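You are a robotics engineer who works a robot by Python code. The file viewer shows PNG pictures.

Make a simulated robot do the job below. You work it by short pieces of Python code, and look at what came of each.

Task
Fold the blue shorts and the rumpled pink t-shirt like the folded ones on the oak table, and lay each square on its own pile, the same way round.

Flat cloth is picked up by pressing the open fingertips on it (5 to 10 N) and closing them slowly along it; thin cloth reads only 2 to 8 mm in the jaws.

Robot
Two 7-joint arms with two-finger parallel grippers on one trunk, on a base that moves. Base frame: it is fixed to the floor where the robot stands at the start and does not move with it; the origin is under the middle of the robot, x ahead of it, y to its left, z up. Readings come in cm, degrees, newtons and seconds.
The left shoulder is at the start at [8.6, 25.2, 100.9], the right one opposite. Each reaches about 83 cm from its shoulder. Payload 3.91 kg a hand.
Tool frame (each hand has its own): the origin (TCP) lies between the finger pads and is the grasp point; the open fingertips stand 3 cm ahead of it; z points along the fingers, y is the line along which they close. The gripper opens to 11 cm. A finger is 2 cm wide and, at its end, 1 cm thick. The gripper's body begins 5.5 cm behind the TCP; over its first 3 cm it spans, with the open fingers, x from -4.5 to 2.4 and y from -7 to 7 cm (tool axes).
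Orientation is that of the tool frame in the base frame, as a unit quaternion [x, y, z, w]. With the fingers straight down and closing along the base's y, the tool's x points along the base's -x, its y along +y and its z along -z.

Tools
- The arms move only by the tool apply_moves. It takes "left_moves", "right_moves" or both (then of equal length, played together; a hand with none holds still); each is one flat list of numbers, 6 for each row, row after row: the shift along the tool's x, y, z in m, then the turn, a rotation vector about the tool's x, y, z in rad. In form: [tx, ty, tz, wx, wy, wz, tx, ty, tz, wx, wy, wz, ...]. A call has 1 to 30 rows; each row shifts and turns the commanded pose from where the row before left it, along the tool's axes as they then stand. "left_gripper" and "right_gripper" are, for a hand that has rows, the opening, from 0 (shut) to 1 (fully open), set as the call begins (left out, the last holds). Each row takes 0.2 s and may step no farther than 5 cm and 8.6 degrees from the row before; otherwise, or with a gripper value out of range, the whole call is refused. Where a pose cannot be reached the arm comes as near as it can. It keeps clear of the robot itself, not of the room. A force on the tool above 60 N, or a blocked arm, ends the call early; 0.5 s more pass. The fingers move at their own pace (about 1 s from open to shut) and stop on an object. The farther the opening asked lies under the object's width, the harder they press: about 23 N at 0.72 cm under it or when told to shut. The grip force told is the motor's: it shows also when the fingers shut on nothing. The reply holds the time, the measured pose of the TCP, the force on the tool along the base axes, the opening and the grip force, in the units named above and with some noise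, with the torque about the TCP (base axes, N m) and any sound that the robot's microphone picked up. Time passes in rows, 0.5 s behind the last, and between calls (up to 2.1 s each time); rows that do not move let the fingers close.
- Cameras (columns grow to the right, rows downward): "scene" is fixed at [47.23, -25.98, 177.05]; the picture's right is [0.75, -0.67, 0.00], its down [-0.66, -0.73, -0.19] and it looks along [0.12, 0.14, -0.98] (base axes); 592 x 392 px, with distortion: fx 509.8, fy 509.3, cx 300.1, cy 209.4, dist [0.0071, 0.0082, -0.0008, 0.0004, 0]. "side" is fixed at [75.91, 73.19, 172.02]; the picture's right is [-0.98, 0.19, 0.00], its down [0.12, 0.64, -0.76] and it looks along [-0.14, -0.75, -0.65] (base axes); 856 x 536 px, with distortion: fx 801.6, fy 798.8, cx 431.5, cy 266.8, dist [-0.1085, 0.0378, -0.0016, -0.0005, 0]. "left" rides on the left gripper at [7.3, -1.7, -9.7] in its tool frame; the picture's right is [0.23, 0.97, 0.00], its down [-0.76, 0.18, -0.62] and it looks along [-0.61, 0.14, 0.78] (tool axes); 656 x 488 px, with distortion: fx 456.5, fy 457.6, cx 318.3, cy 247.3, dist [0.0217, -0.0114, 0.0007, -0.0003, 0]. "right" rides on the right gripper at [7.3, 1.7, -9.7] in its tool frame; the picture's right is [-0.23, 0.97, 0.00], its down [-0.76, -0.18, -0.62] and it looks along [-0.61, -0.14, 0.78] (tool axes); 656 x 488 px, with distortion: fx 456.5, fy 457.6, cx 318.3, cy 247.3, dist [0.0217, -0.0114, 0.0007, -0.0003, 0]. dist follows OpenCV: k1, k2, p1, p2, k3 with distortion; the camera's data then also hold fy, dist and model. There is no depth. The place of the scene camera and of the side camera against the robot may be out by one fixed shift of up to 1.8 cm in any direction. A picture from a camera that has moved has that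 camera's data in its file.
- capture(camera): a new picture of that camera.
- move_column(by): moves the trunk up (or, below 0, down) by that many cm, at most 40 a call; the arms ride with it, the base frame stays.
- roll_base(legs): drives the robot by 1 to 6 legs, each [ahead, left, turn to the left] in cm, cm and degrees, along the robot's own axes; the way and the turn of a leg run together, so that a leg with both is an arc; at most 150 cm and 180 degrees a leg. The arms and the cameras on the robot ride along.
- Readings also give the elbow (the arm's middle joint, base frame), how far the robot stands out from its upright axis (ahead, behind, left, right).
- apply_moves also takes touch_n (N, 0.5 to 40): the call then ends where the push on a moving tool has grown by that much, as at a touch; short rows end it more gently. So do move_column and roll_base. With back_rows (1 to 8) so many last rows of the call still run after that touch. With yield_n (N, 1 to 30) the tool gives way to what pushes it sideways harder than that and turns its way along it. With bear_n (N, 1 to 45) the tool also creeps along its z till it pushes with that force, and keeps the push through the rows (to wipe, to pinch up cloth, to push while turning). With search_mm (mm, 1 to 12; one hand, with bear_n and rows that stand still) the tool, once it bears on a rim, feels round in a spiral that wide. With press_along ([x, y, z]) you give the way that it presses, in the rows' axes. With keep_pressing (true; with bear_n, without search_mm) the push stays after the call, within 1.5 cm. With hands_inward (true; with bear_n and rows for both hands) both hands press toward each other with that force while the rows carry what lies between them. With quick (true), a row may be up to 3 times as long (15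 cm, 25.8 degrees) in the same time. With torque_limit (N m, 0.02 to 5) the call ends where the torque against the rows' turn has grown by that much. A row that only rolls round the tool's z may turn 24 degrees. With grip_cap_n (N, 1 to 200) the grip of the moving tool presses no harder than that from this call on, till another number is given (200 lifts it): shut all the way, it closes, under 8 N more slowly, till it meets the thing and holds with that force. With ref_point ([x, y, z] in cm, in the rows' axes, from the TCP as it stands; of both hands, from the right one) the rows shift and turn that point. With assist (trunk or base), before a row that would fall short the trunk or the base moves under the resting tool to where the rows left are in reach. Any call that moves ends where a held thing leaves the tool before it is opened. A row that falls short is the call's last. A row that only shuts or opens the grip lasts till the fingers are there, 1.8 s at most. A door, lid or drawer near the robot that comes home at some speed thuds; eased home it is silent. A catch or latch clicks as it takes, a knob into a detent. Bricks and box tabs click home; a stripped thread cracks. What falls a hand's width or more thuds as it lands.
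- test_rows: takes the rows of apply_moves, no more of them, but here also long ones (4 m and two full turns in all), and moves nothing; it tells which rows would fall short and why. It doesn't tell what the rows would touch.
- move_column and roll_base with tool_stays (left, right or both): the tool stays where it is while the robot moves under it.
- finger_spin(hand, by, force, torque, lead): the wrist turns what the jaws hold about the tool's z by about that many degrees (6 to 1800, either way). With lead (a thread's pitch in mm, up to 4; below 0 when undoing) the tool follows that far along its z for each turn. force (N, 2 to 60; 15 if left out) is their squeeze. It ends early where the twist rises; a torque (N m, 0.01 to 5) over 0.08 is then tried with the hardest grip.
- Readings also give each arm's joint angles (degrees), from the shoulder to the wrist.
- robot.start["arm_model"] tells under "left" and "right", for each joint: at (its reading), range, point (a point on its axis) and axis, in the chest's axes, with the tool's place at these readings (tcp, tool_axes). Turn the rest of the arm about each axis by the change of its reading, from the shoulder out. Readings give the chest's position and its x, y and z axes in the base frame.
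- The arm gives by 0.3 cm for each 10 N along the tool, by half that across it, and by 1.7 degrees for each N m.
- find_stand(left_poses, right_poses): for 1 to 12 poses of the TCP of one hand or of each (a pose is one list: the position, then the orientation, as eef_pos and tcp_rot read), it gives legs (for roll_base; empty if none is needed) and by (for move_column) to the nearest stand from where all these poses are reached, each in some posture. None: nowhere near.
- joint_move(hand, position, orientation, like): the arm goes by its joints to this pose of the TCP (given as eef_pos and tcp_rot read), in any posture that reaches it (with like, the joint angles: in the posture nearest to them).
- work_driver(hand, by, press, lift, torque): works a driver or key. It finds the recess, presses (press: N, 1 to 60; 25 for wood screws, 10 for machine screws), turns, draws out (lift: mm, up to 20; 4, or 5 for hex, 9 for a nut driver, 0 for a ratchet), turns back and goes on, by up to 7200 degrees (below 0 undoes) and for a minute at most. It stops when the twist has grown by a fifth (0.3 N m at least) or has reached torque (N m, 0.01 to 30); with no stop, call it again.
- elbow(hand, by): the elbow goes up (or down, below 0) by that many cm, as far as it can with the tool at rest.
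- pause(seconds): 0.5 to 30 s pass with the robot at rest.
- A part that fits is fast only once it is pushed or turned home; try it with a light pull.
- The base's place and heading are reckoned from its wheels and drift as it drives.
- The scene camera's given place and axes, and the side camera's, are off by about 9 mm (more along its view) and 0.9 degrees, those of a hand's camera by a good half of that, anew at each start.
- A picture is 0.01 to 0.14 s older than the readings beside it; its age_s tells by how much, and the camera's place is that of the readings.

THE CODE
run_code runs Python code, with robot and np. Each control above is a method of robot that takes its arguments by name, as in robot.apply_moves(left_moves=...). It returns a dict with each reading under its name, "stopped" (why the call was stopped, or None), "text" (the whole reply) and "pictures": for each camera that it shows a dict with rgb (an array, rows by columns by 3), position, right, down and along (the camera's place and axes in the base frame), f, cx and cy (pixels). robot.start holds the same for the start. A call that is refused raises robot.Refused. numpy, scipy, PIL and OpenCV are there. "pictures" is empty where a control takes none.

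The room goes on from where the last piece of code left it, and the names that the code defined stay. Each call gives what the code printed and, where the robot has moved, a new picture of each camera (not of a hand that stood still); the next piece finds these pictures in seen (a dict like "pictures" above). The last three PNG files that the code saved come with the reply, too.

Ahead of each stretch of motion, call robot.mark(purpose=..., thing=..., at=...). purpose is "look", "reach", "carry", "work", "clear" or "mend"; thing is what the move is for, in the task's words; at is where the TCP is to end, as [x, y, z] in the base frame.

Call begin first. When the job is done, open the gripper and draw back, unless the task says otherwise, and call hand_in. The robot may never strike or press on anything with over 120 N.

Request:
begin()

```text
The code runs in /workdir/runs/start0.
clock: 0.0
left_eef_pos: [49.97, -1.74, 101.68]
left_tcp_rot: [-0.003, 1.0, 0.0, 0.003]
left_wrist_force: [0.0, 0.0, 0.0]
left_moment: [0.0, 0.0, 0.0]
left_finger_gap: 11.0
left_grip_force: 0.0
left_joint angles: [151.7, 7.4, -91.1, 79.3, 115.2, -96.8, 73.5]
left_elbow: [38.49, 26.48, 115.71]
right_eef_pos: [35.36, -36.29, 110.76]
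right_tcp_rot: [0.001, 1.0, -0.003, 0.001]
right_wrist_force: [0.0, 0.0, 0.0]
right_moment: [0.0, 0.0, 0.0]
right_finger_gap: 11.0
right_grip_force: 0.1
right_joint angles: [38.6, 124.9, 29.5, 111.9, 135.3, -102.2, 35.6]
right_elbow: [10.01, -51.59, 121.3]
trunk travel left (down, up): [-26.8, 24.6]
robot x, y, heading: [-0.11, -0.06, 0.1]
stands out: [54.0, 32.0, 33.0, 60.0]
chest position: [6.97, -0.01, 102.03]
chest axes: [[0.8166, 0.0, -0.5772], [0.0, 1.0, 0.0], [0.5772, 0.0, 0.8166]]
at 0 s; pictures: scene, right, left, side
```

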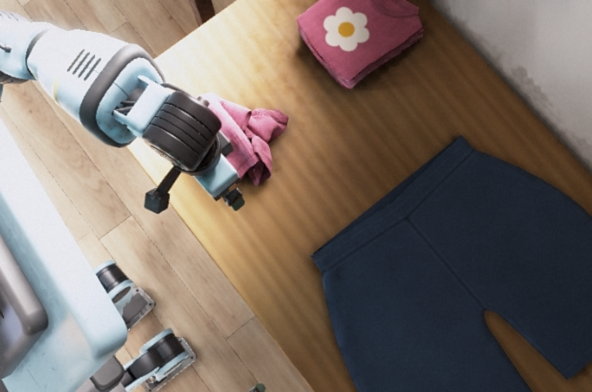

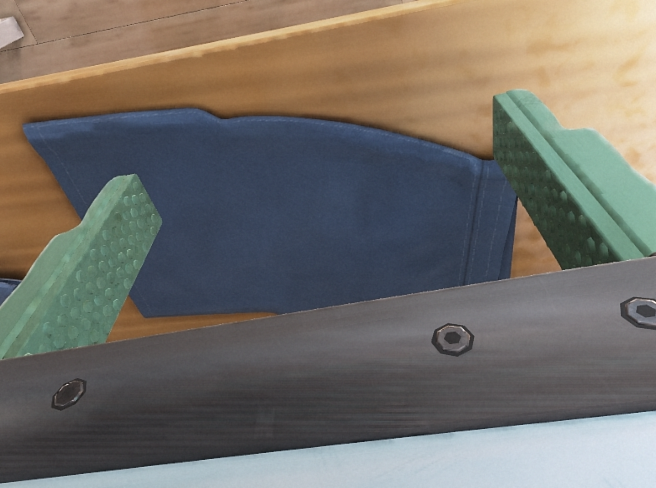

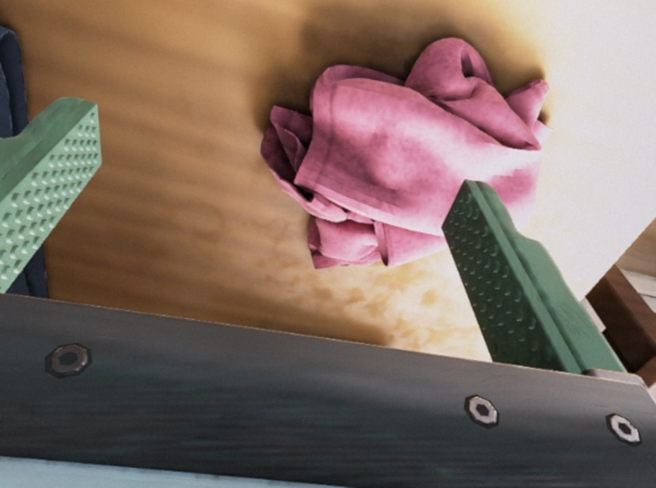

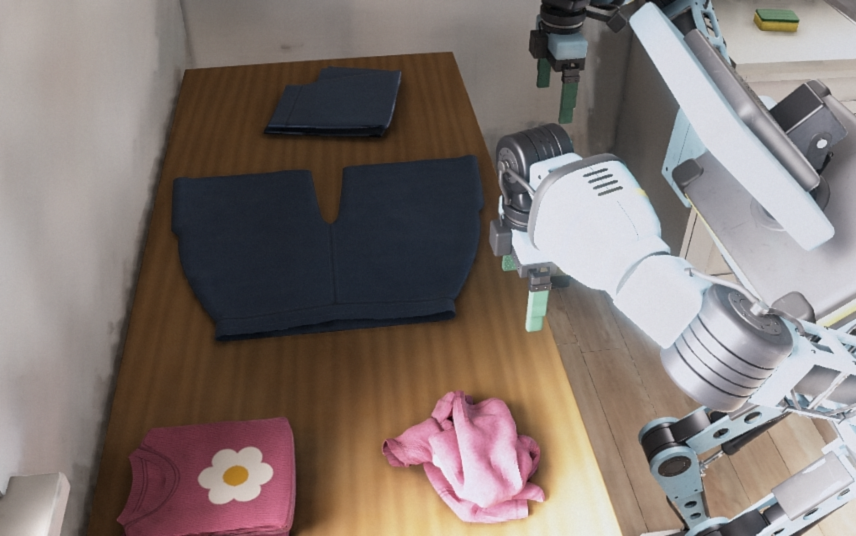

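```python
import numpy as np, cv2, os
from PIL import Image
s=robot.start
print(s.keys())
for k,v in s['pictures'].items():
    print(k,{kk:(vv if kk!='rgb' else vv.shape) for kk,vv in v.items()})
print(s['arm_model'])
print(s['text'])
def save(im,name,scale=1,box=None):
    a=im['rgb'] if isinstance(im,dict) else im
    if box is not None: a=a[box[1]:box[3],box[0]:box[2]]
    if scale!=1: a=cv2.resize(a,None,fx=scale,fy=scale,interpolation=cv2.INTER_CUBIC)
    Image.fromarray(a).save(name)
P0=s['pictures']
save(P0['side'],'a.png',2)
save(P0['scene'],'b.png',2.5)
print(os.getcwd())
```

```text
dict_keys(['stopped', 'text', 'clock', 'left_eef_pos', 'left_tcp_rot', 'left_wrist_force', 'left_moment', 'left_finger_gap', 'left_grip_force', 'left_joint angles', 'left_elbow', 'right_eef_pos', 'right_tcp_rot', 'right_wrist_force', 'right_moment', 'right_finger_gap', 'right_grip_force', 'right_joint angles', 'right_elbow', 'trunk travel left (down, up)', 'robot x, y, heading', 'stands out', 'chest position', 'chest axes', 'pictures', 'arm_model'])
scene {'position': array([ 47.23, -25.98, 177.05]), 'right': array([ 0.7451, -0.6669,  0.    ]), 'down': array([-0.6553, -0.7322, -0.1856]), 'along': array([ 0.1238,  0.1383, -0.9826]), 'f': 509.8, 'cx': 300.1, 'cy': 209.4, 'fy': 509.3, 'dist': array([ 0.0071,  0.0082, -0.0008,  0.0004,  0.    ]), 'model': 'radial', 'age_s': 0.034, 'rgb': (392, 592, 3)}
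right {'position': array([ 28.05, -34.53, 120.57]), 'right': array([ 0.232 ,  0.9727, -0.0056]), 'down': array([ 0.7599, -0.1776,  0.6253]), 'along': array([ 0.6072, -0.1493, -0.7804]), 'f': 456.5, 'cx': 318.3, 'cy': 247.3, 'fy': 457.6, 'dist': array([ 0.0217, -0.0114,  0.0007, -0.0003,  0.    ]), 'model': 'radial', 'age_s': 0.021, 'rgb': (488, 656, 3)}
left {'position': array([ 42.67,  -3.47, 111.37]), 'right': array([-0.2308,  0.973 , -0.0013]), 'down': array([0.7581, 0.1806, 0.6266]), 'along': array([ 0.6099,  0.1437, -0.7794]), 'f': 456.5, 'cx': 318.3, 'cy': 247.3, 'fy': 457.6, 'dist': array([ 0.0217, -0.0114,  0.0007, -0.0003,  0.    ]), 'model': 'radial', 'age_s': 0.048, 'rgb': (488, 656, 3)}
side {'position': array([ 75.91,  73.19, 172.02]), 'right': array([-0.9825,  0.1861,  0.    ]), 'down': array([ 0.1204,  0.6355, -0.7626]), 'along': array([-0.1419, -0.7493, -0.6468]), 'f': 801.6, 'cx': 431.5, 'cy': 266.8, 'fy': 798.8, 'dist': array([-0.1085,  0.0378, -0.0016, -0.0005,  0.    ]), 'model': 'radial', 'age_s': 0.048, 'rgb': (536, 856, 3)}
{'left': {'at': [151.7, 7.42, -91.13, 79.33, 115.18, -96.85, 73.52], 'range': [[-66.0, 170.0], [-23.0, 147.0], [-147.0, 147.0], [2.0, 144.0], [-164.0, 164.0], [-115.0, 115.0], [-172.0, 172.0]], 'point': [[2.0, 18.2, 0.0], [2.0, 25.2, 0.0], [6.69, 26.49, 8.72], [17.88, 26.52, 29.37], [20.84, 18.11, 34.48], [24.27, -1.74, 40.0], [27.47, -1.74, 35.53]], 'axis': [[0.0, -1.0, 0.0], [-0.8804, 0.0, 0.4741], [-0.4702, -0.1292, -0.8731], [0.8791, 0.0195, -0.4763], [-0.1643, 0.9504, -0.2643], [-0.779, -0.2893, -0.5563], [-0.5813, 0.0003, 0.8137]], 'slides': [False, False, False, False, False, False, False], 'tcp': [35.32, -1.75, 24.54], 'tool_axes': [[-0.8137, -0.0059, -0.5813], [-0.0046, 1.0, -0.0037], [0.5813, -0.0003, -0.8137]]}, 'right':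 {'at': [38.65, 124.92, 29.52, 111.9, 135.34, -102.19, 35.55], 'range': [[-66.0, 170.0], [-23.0, 147.0], [-147.0, 147.0], [2.0, 144.0], [-164.0, 164.0], [-115.0, 115.0], [-172.0, 172.0]], 'point': [[2.0, -18.2, 0.0], [2.0, -25.2, 0.0], [-1.57, -33.39, 4.46], [-8.62, -51.64, 17.46], [-3.92, -48.03, 25.86], [7.14, -36.17, 39.02], [10.32, -36.21, 34.54]], 'axis': [[0.0, -1.0, 0.0], [-0.781, 0.0, -0.6245], [-0.3575, -0.8199, 0.4471], [-0.8304, 0.4982, 0.2495], [0.5298, 0.5676, 0.6302], [0.4696, -0.8151, 0.3394], [0.5785, -0.0064, -0.8157]], 'slides': [False, False, False, False, False, False, False], 'tcp': [18.13, -36.29, 23.52], 'tool_axes': [[-0.8157, 0.0026, -0.5785], [0.0058, 1.0, -0.0037], [0.5785, -0.0064, -0.8157]]}}
clock: 0.0
left_eef_pos: [49.97, -1.74, 101.68]
left_tcp_rot: [-0.003, 1.0, 0.0, 0.003]
left_wrist_force: [0.0, 0.0, 0.0]
left_moment: [0.0, 0.0, 0.0]
left_finger_gap: 11.0
left_grip_force: 0.0
left_joint angles: [151.7, 7.4, -91.1, 79.3, 115.2, -96.8, 73.5]
left_elbow: [38.49, 26.48, 115.71]
right_eef_pos: [35.36, -36.29, 110.76]
right_tcp_rot: [0.001, 1.0, -0.003, 0.001]
right_wrist_force: [0.0, 0.0, 0.0]
right_moment: [0.0, 0.0, 0.0]
right_finger_gap: 11.0
right_grip_force: 0.1
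right_joint angles: [38.6, 124.9, 29.5, 111.9, 135.3, -102.2, 35.6]
right_elbow: [10.01, -51.59, 121.3]
trunk travel left (down, up): [-26.8, 24.6]
robot x, y, heading: [-0.11, -0.06, 0.1]
stands out: [54.0, 32.0, 33.0, 60.0]
chest position: [6.97, -0.01, 102.03]
chest axes: [[0.8166, 0.0, -0.5772], [0.0, 1.0, 0.0], [0.5772, 0.0, 0.8166]]
/workdir/runs/start0
at 0 s; pictures: a.png, b.png
```

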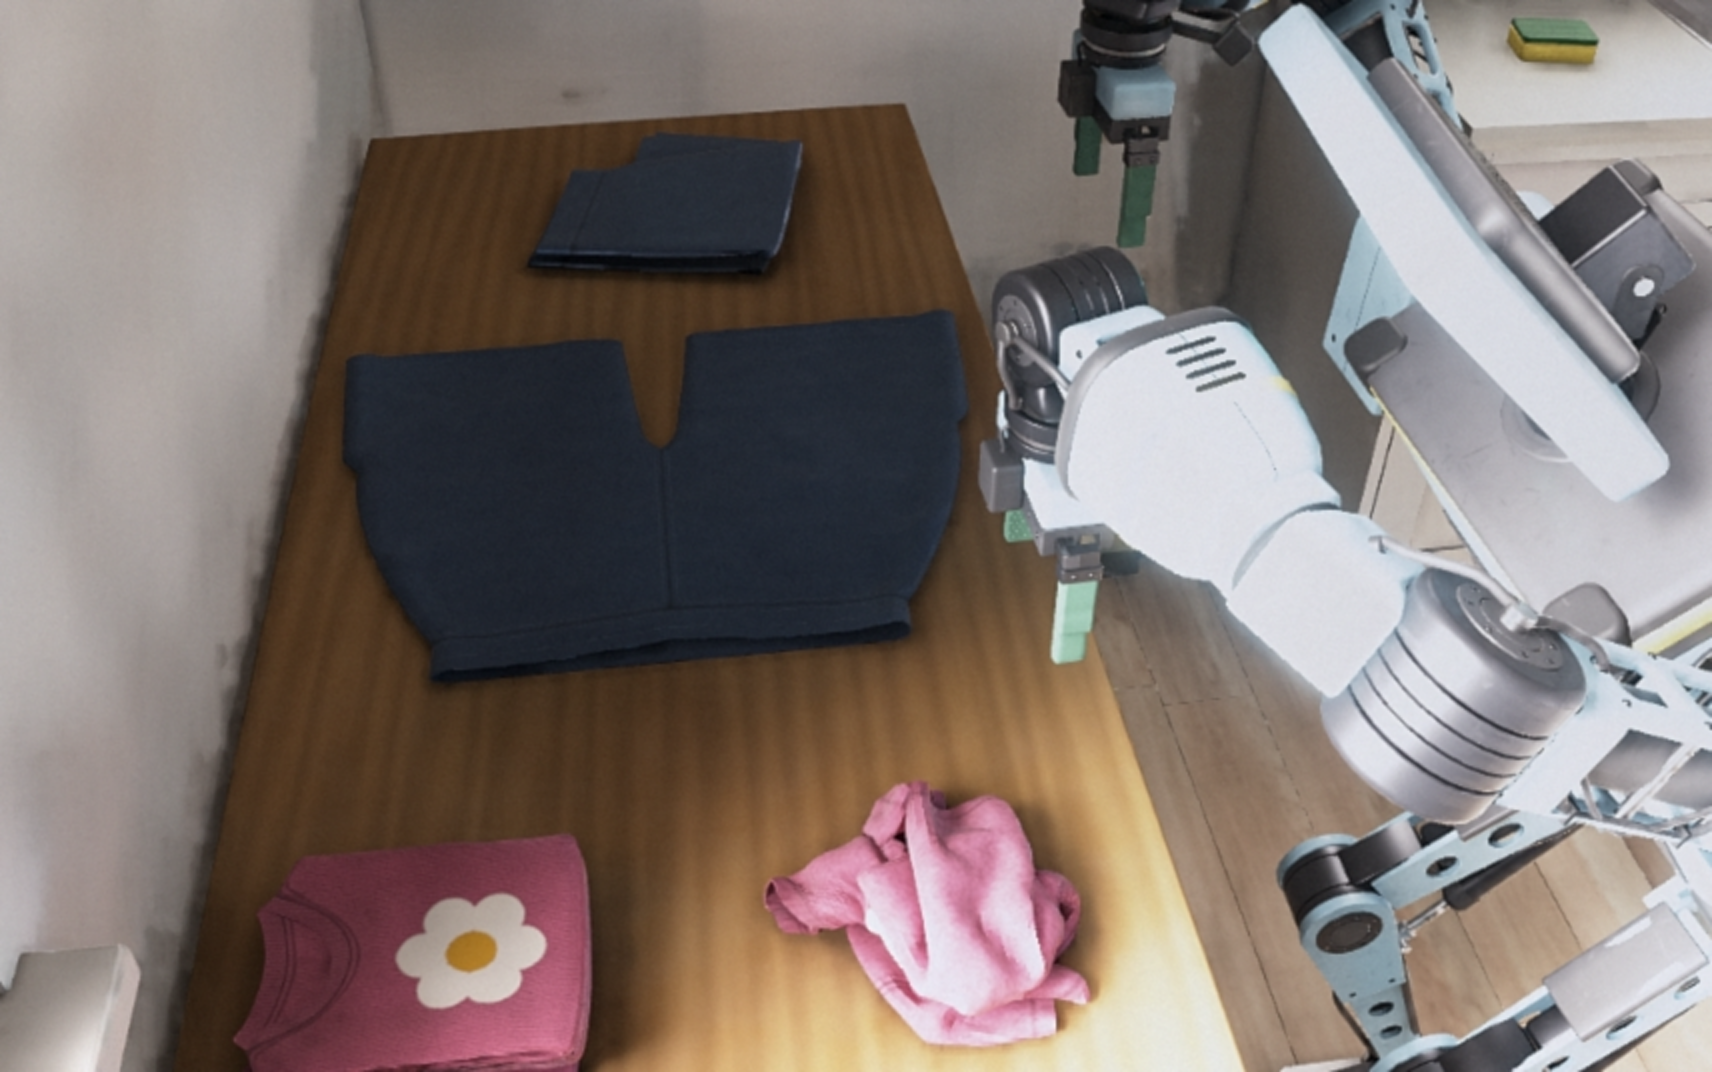

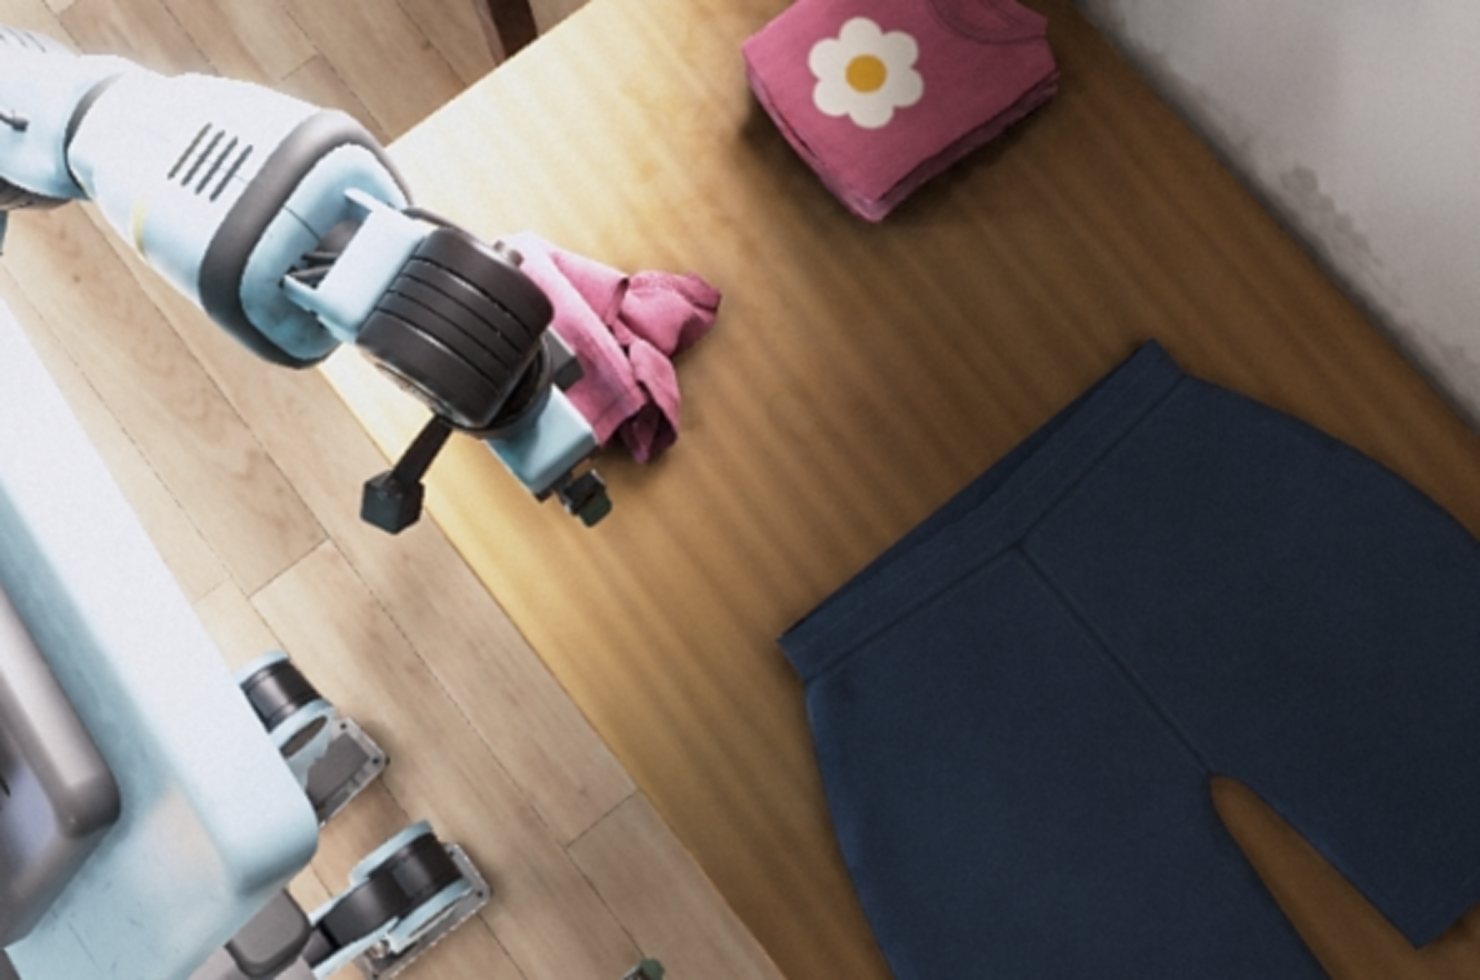

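```python
from scipy.spatial.transform import Rotation as Rot
def Kd(c):
    return np.array([[c['f'],0,c['cx']],[0,c.get('fy',c['f']),c['cy']],[0,0,1.]]),np.array(c.get('dist',np.zeros(5)),float)
def Rc(c): return np.array([c['right'],c['down'],c['along']],float)
def ray(c,uv):
    K,d=Kd(c)
    n=cv2.undistortPoints(np.array(uv,float).reshape(-1,1,2),K,d).reshape(-1,2)
    v=np.c_[n,np.ones(len(n))]@Rc(c)
    return v/np.linalg.norm(v,axis=1)[:,None]
def onz(c,uv,z):
    v=ray(c,uv); p=np.array(c['position'],float)
    t=(z-p[2])/v[:,2]
    r=p+v*t[:,None]
    return r[0] if np.ndim(uv)==1 else r
def proj(c,X):
    X=np.array(X,float); one=X.ndim==1
    X=X.reshape(-1,3)
    K,d=Kd(c)
    q=(X-np.array(c['position']))@Rc(c).T
    x=q[:,0]/q[:,2];y=q[:,1]/q[:,2];r2=x*x+y*y
    f=1+d[0]*r2+d[1]*r2*r2+d[4]*r2**3
    xd=x*f+2*d[2]*x*y+d[3]*(r2+2*x*x); yd=y*f+d[2]*(r2+2*y*y)+2*d[3]*x*y
    u=np.c_[K[0,0]*xd+K[0,2],K[1,1]*yd+K[1,2]]
    u[(q[:,2]<=0)|(r2>1.6)]=-1e4
    return u[0] if one else u
def tri(obs):
    A=np.zeros((3,3));b=np.zeros(3)
    for c,uv in obs:
        v=ray(c,uv)[0];M=np.eye(3)-np.outer(v,v);A+=M;b+=M@np.array(c['position'])
    X=np.linalg.solve(A,b)
    return X,[float(np.linalg.norm(np.cross(X-np.array(c['position']),ray(c,uv)[0]))) for c,uv in obs]
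sc,sd=P0['scene'],P0['side']
for n,a,b in [('crotch',(1215,775),(660,447)),('seam/waist',(1020,545),(669,607)),('waist far',(1152,340),(432,682)),('waist near',(780,638),(909,636)),('flower',(866,73),(471,951)),('hem far in',(1420,946),(620,341))]:
    a=(np.array(a)+.5)/2.5-.5;b=(np.array(b)+.5)/2-.5
    print(n,*tri([(sc,a),(sd,b)]))
```

```text
crotch [ 72.41573283 -49.56474601  80.08469041] [0.09165014481018235, 0.09165014481018716]
seam/waist [ 73.74634898 -27.35584794  79.82467152] [0.1443313725098274, 0.14433137250981243]
waist far [ 93.50110974 -22.44315223  79.27327806] [0.016309481155792567, 0.016309481155765224]
waist near [ 54.81687065 -20.24315564  79.79117888] [0.43061967296157594, 0.43061967296157044]
flower [89.90619021  8.20389148 84.15027107] [0.13530704754584097, 0.13530704754584502]
hem far in [ 74.73881566 -67.80881721  80.53904638] [0.06157360653960182, 0.061573606539609985]
at 0 s; pictures: none, as the robot has not moved
```

```python
def ortho(c,z,xr=(30,115),yr=(-125,40),s=8,grid=10,gamma=1.0,name=None):
    # picture: up = +x, left = +y
    W=int((yr[1]-yr[0])*s);H=int((xr[1]-xr[0])*s)
    Y=yr[1]-(np.arange(W)+.5)/s;X=xr[1]-(np.arange(H)+.5)/s
    XX,YY=np.meshgrid(X,Y,indexing='ij')
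    u=proj(c,np.c_[XX.ravel(),YY.ravel(),np.full(XX.size,z)]).reshape(H,W,2).astype(np.float32)
    im=cv2.remap(c['rgb'],u[...,0],u[...,1],cv2.INTER_CUBIC)
    if gamma!=1: im=(255*(im/255.)**gamma).astype(np.uint8)
    im=np.ascontiguousarray(im)
    if grid:
        ov=im.copy()
        for x in range(int(np.ceil(xr[0]/grid)*grid),int(xr[1])+1,grid):
            r=int((xr[1]-x)*s);cv2.line(ov,(0,r),(W,r),(0,255,255),1);cv2.putText(im,str(x),(2,r-2),0,.45,(255,255,0),1);cv2.putText(ov,str(x),(2,r-2),0,.45,(255,255,0),1)
        for y in range(int(np.ceil(yr[0]/grid)*grid),int(yr[1])+1,grid):
            q=int((yr[1]-y)*s);cv2.line(ov,(q,0),(q,H),(0,255,255),1);cv2.putText(im,str(y),(q+2,12),0,.45,(255,255,0),1);cv2.putText(ov,str(y),(q+2,12),0,.45,(255,255,0),1)
        im=cv2.addWeighted(im,.7,ov,.3,0)
    if name: Image.fromarray(im).save(name)
    return im
ortho(sd,79.3,s=10,gamma=.7,name='a.png');ortho(sc,79.3,s=10,gamma=.7,name='b.png')
a=(255*(sd['rgb']/255.)**.55).astype(np.uint8)
save(a,'c.png',9,(250,55,420,150))
```

```text
at 0 s; pictures: a.png, b.png, c.png
```

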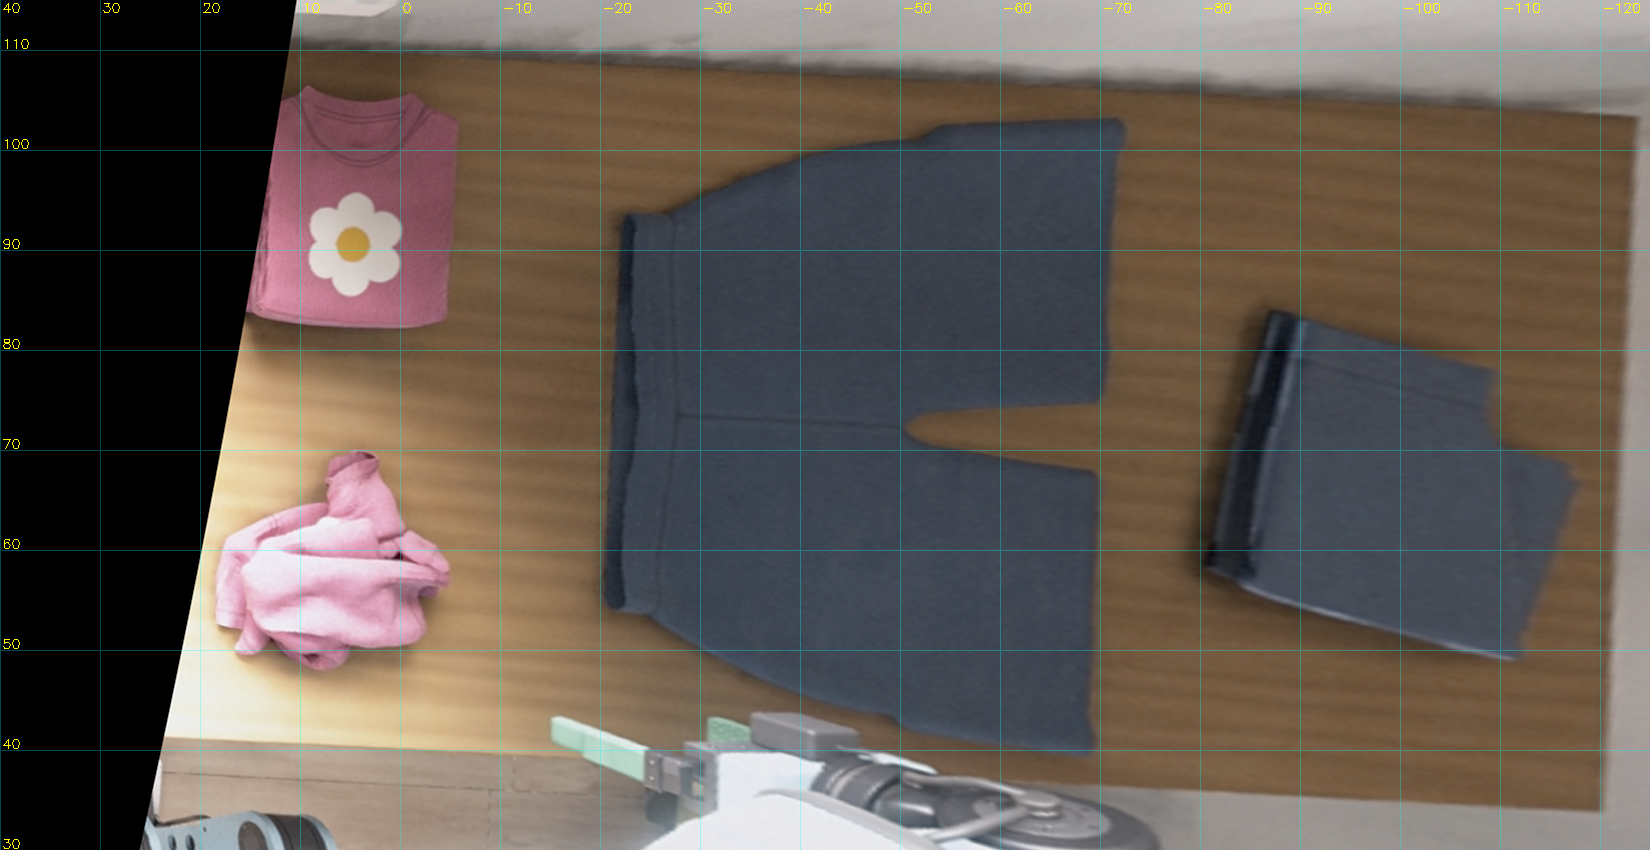

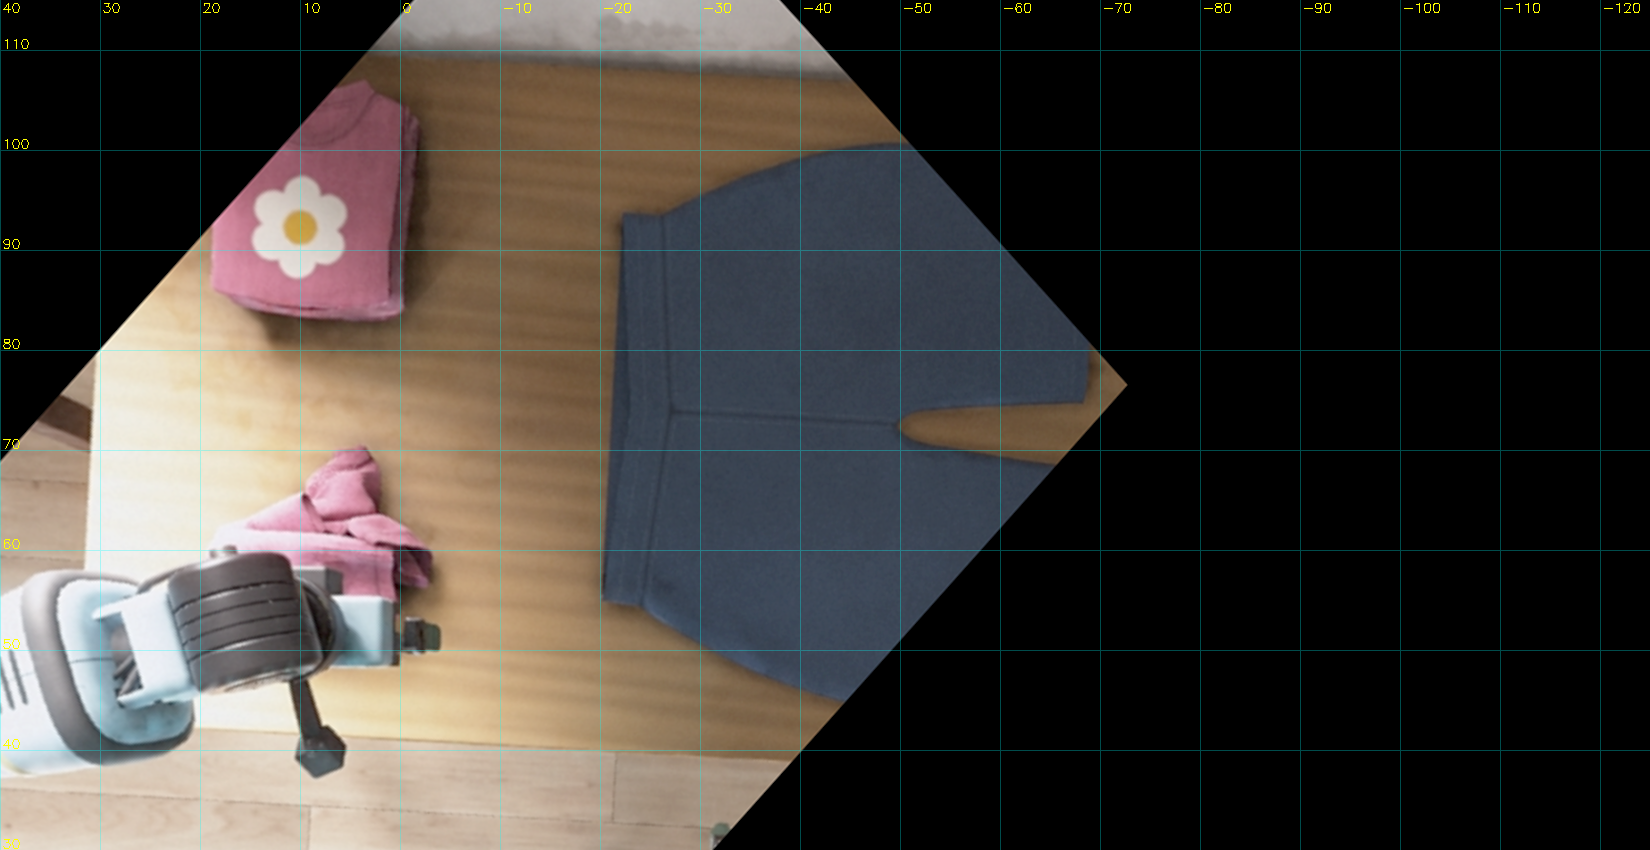

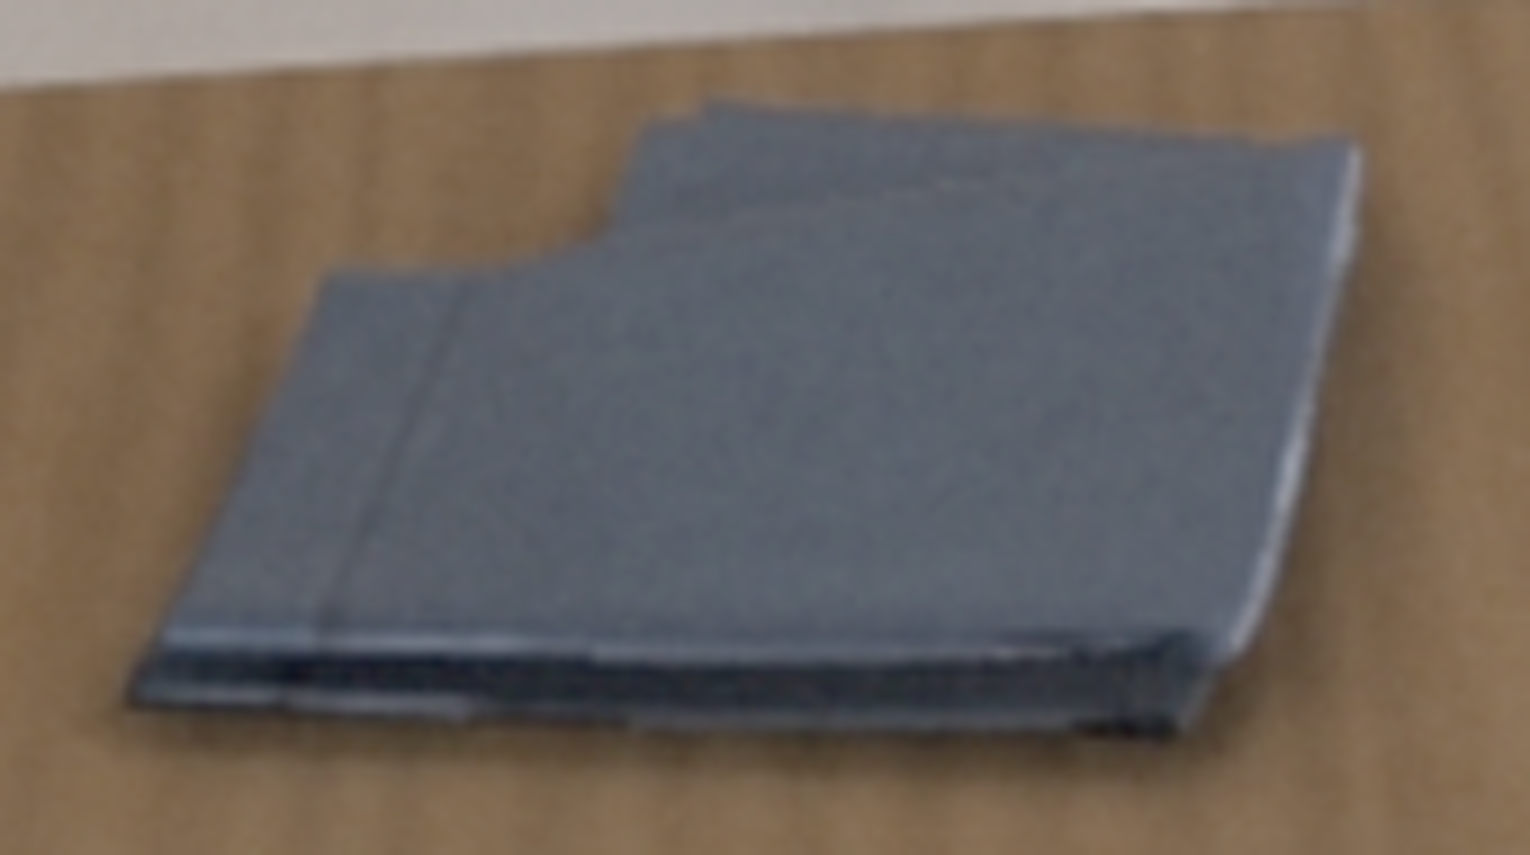

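```python
print('wheels',onz(sc,[[153,303],[195,355],[100,268],[170,335]],5))
print('wheels z30',onz(sc,[[153,303],[195,355],[100,268],[170,335]],30))
for z in (30,40,50,60,70): print(z,onz(sd,[[640,440],[645,470],[680,520]],z).round(1).tolist())
for z in (110,120,130,140,150): print('slab',z,onz(sd,[[630,18],[810,250],[835,230]],z).round(1).tolist(),onz(sc,[[126,335],[95,360]],z).round(1).tolist())
def quat(yaw=0,tilt=0,roll=0):
    # fingers down, closing along base y; tilt>0 points the fingers toward +x (before yaw); roll>0 toward +y
    R0=Rot.from_quat([0,1,0,0])
    return (Rot.from_euler('z',yaw,degrees=True)*Rot.from_euler('x',roll,degrees=True)*Rot.from_euler('y',-tilt,degrees=True)*R0)
print(quat(0,30).as_matrix().round(2))
for t in (0,20,30,45):
    q=list(quat(0,t).as_quat())
    r=robot.find_stand(left_poses=[[91,-25,82]+q],right_poses=[[100,-67,82]+q])
    print(t,r['text'])
save(sd,'a.png',4,(560,150,856,536));save(sc,'b.png',4,(0,100,300,392))
```

```text
wheels [[ 11.42560505   7.20505881   5.        ]
 [ 11.16088264 -14.94048942   5.        ]
 [  5.4401172   28.10479607   5.        ]
 [  9.10026594  -4.58424984   5.        ]]
wheels z30 [[ 16.62821983   2.38305085  30.        ]
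 [ 16.40196334 -16.54460314  30.        ]
 [ 11.51246286  20.24591841  30.        ]
 [ 14.64076783  -7.69319348  30.        ]]
30 [[10.6, -24.5, 30.0], [12.5, -16.8, 30.0], [10.1, -3.7, 30.0]]
40 [[15.2, -17.7, 40.0], [17.0, -10.4, 40.0], [14.7, 1.7, 40.0]]
50 [[19.8, -10.8, 50.0], [21.5, -4.1, 50.0], [19.4, 7.1, 50.0]]
60 [[24.4, -3.9, 60.0], [25.9, 2.2, 60.0], [24.0, 12.5, 60.0]]
70 [[29.0, 3.0, 70.0], [30.4, 8.6, 70.0], [28.6, 18.0, 70.0]]
slab 110 [[10.6, -64.9, 110.0], [15.0, 7.0, 110.0], [9.3, 3.9, 110.0]] [[28.2, -13.9, 110.0], [23.4, -13.7, 110.0]]
slab 120 [[21.1, -42.7, 120.0], [24.8, 17.7, 120.0], [20.1, 15.1, 120.0]] [[31.0, -15.7, 120.0], [26.9, -15.5, 120.0]]
slab 130 [[31.6, -20.4, 130.0], [34.6, 28.4, 130.0], [30.8, 26.2, 130.0]] [[33.9, -17.5, 130.0], [30.5, -17.4, 130.0]]
slab 140 [[42.2, 1.9, 140.0], [44.4, 39.0, 140.0], [41.5, 37.4, 140.0]] [[36.7, -19.3, 140.0], [34.0, -19.2, 140.0]]
slab 150 [[52.7, 24.1, 150.0], [54.3, 49.7, 150.0], [52.3, 48.6, 150.0]] [[39.5, -21.1, 150.0], [37.6, -21.0, 150.0]]
[[-0.87  0.    0.5 ]
 [ 0.    1.    0.  ]
 [-0.5   0.   -0.87]]
0 legs: None
by: None
20 legs: [[30.0, -37.5, 0.0]]
by: 0.0
30 legs: [[30.0, -37.5, 0.0]]
by: 0.0
45 legs: [[30.0, -30.0, 0.0]]
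by: 0.0
at 0 s; pictures: scene, side, a.png, b.png
```

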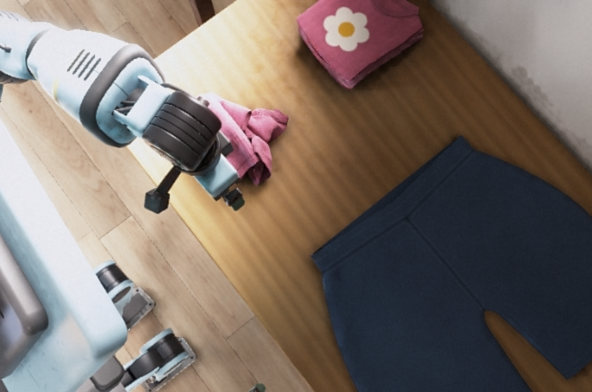

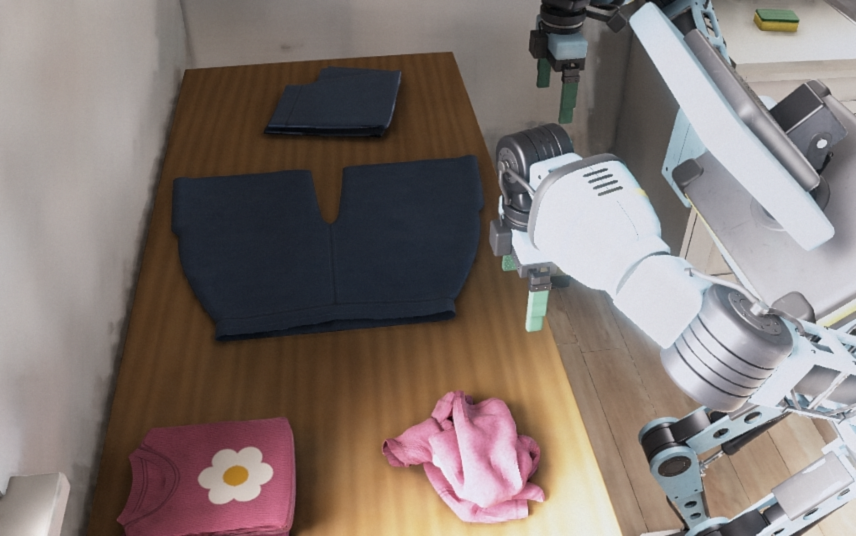

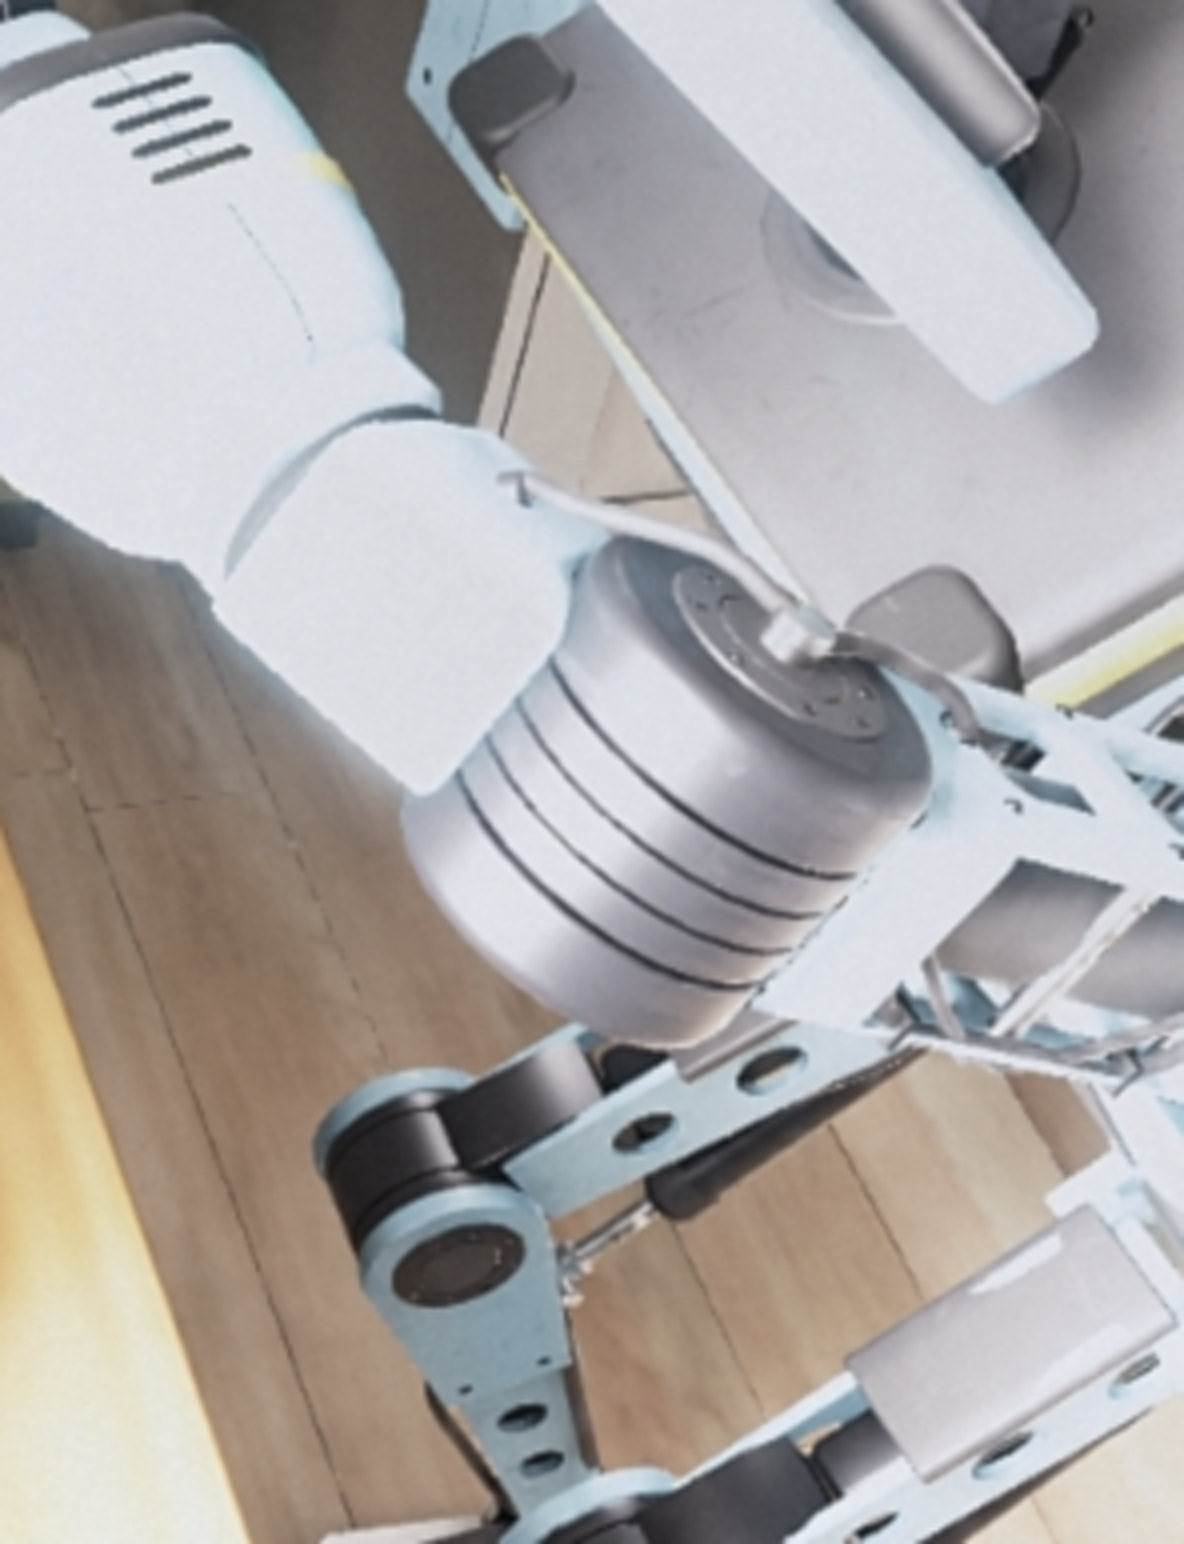

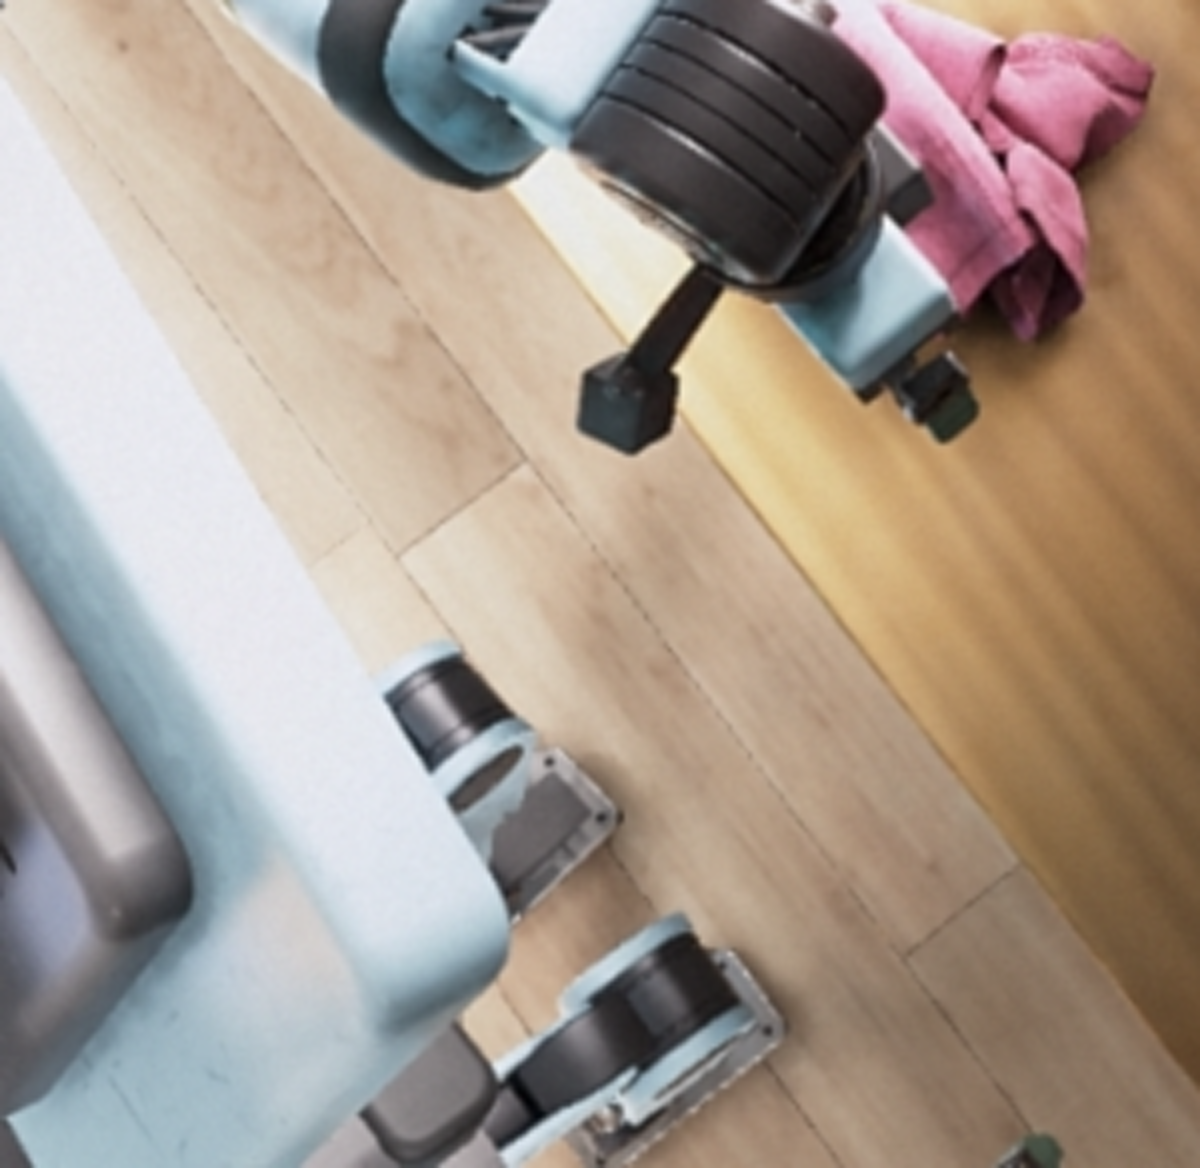

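```python
print('table corners',onz(sd,[[185.5,69.5],[452.5,52],[621,535],[88,535]],79.3).round(1).tolist())
for z in (80,90): print('counter edge',z,onz(sd,[[738,64],[856,57],[715,0]],z).round(1).tolist())
print('floor pts',onz(sd,[[683,255],[690,260],[600,200],[640,240],[740,290]],0).round(1).tolist())
a=(255*(sd['rgb']/255.)**.7).astype(np.uint8)
save(a,'a.png',4,(430,0,856,330))
rc=P0['right']
print('floor seen by right cam',onz(rc,[[0,85],[480,0],[0,0],[20,30]],0).round(1).tolist())
save((255*(rc['rgb']/255.)**.7).astype(np.uint8),'b.png',2.5)
save(P0['left'],'c.png',2.5)
```

```text
table corners [[103.2, -123.5, 79.3], [33.7, -119.8, 79.3], [41.4, 23.5, 79.3], [109.9, 11.0, 79.3]]
counter edge 80 [[-38.2, -99.1, 80.0], [-73.5, -98.4, 80.0], [-52.6, -141.0, 80.0]]
counter edge 90 [[-25.8, -80.4, 90.0], [-57.3, -79.7, 90.0], [-38.6, -117.8, 90.0]]
floor pts [[-47.3, -116.2, 0.0], [-48.6, -113.2, 0.0], [-30.3, -152.1, 0.0], [-35.8, -126.8, 0.0], [-58.4, -95.8, 0.0]]
floor seen by right cam [[49.8, -126.3, 0.0], [58.3, -3.4, -0.0], [32.4, -113.2, 0.0], [39.2, -112.8, 0.0]]
at 0 s; pictures: a.png, b.png, c.png
```

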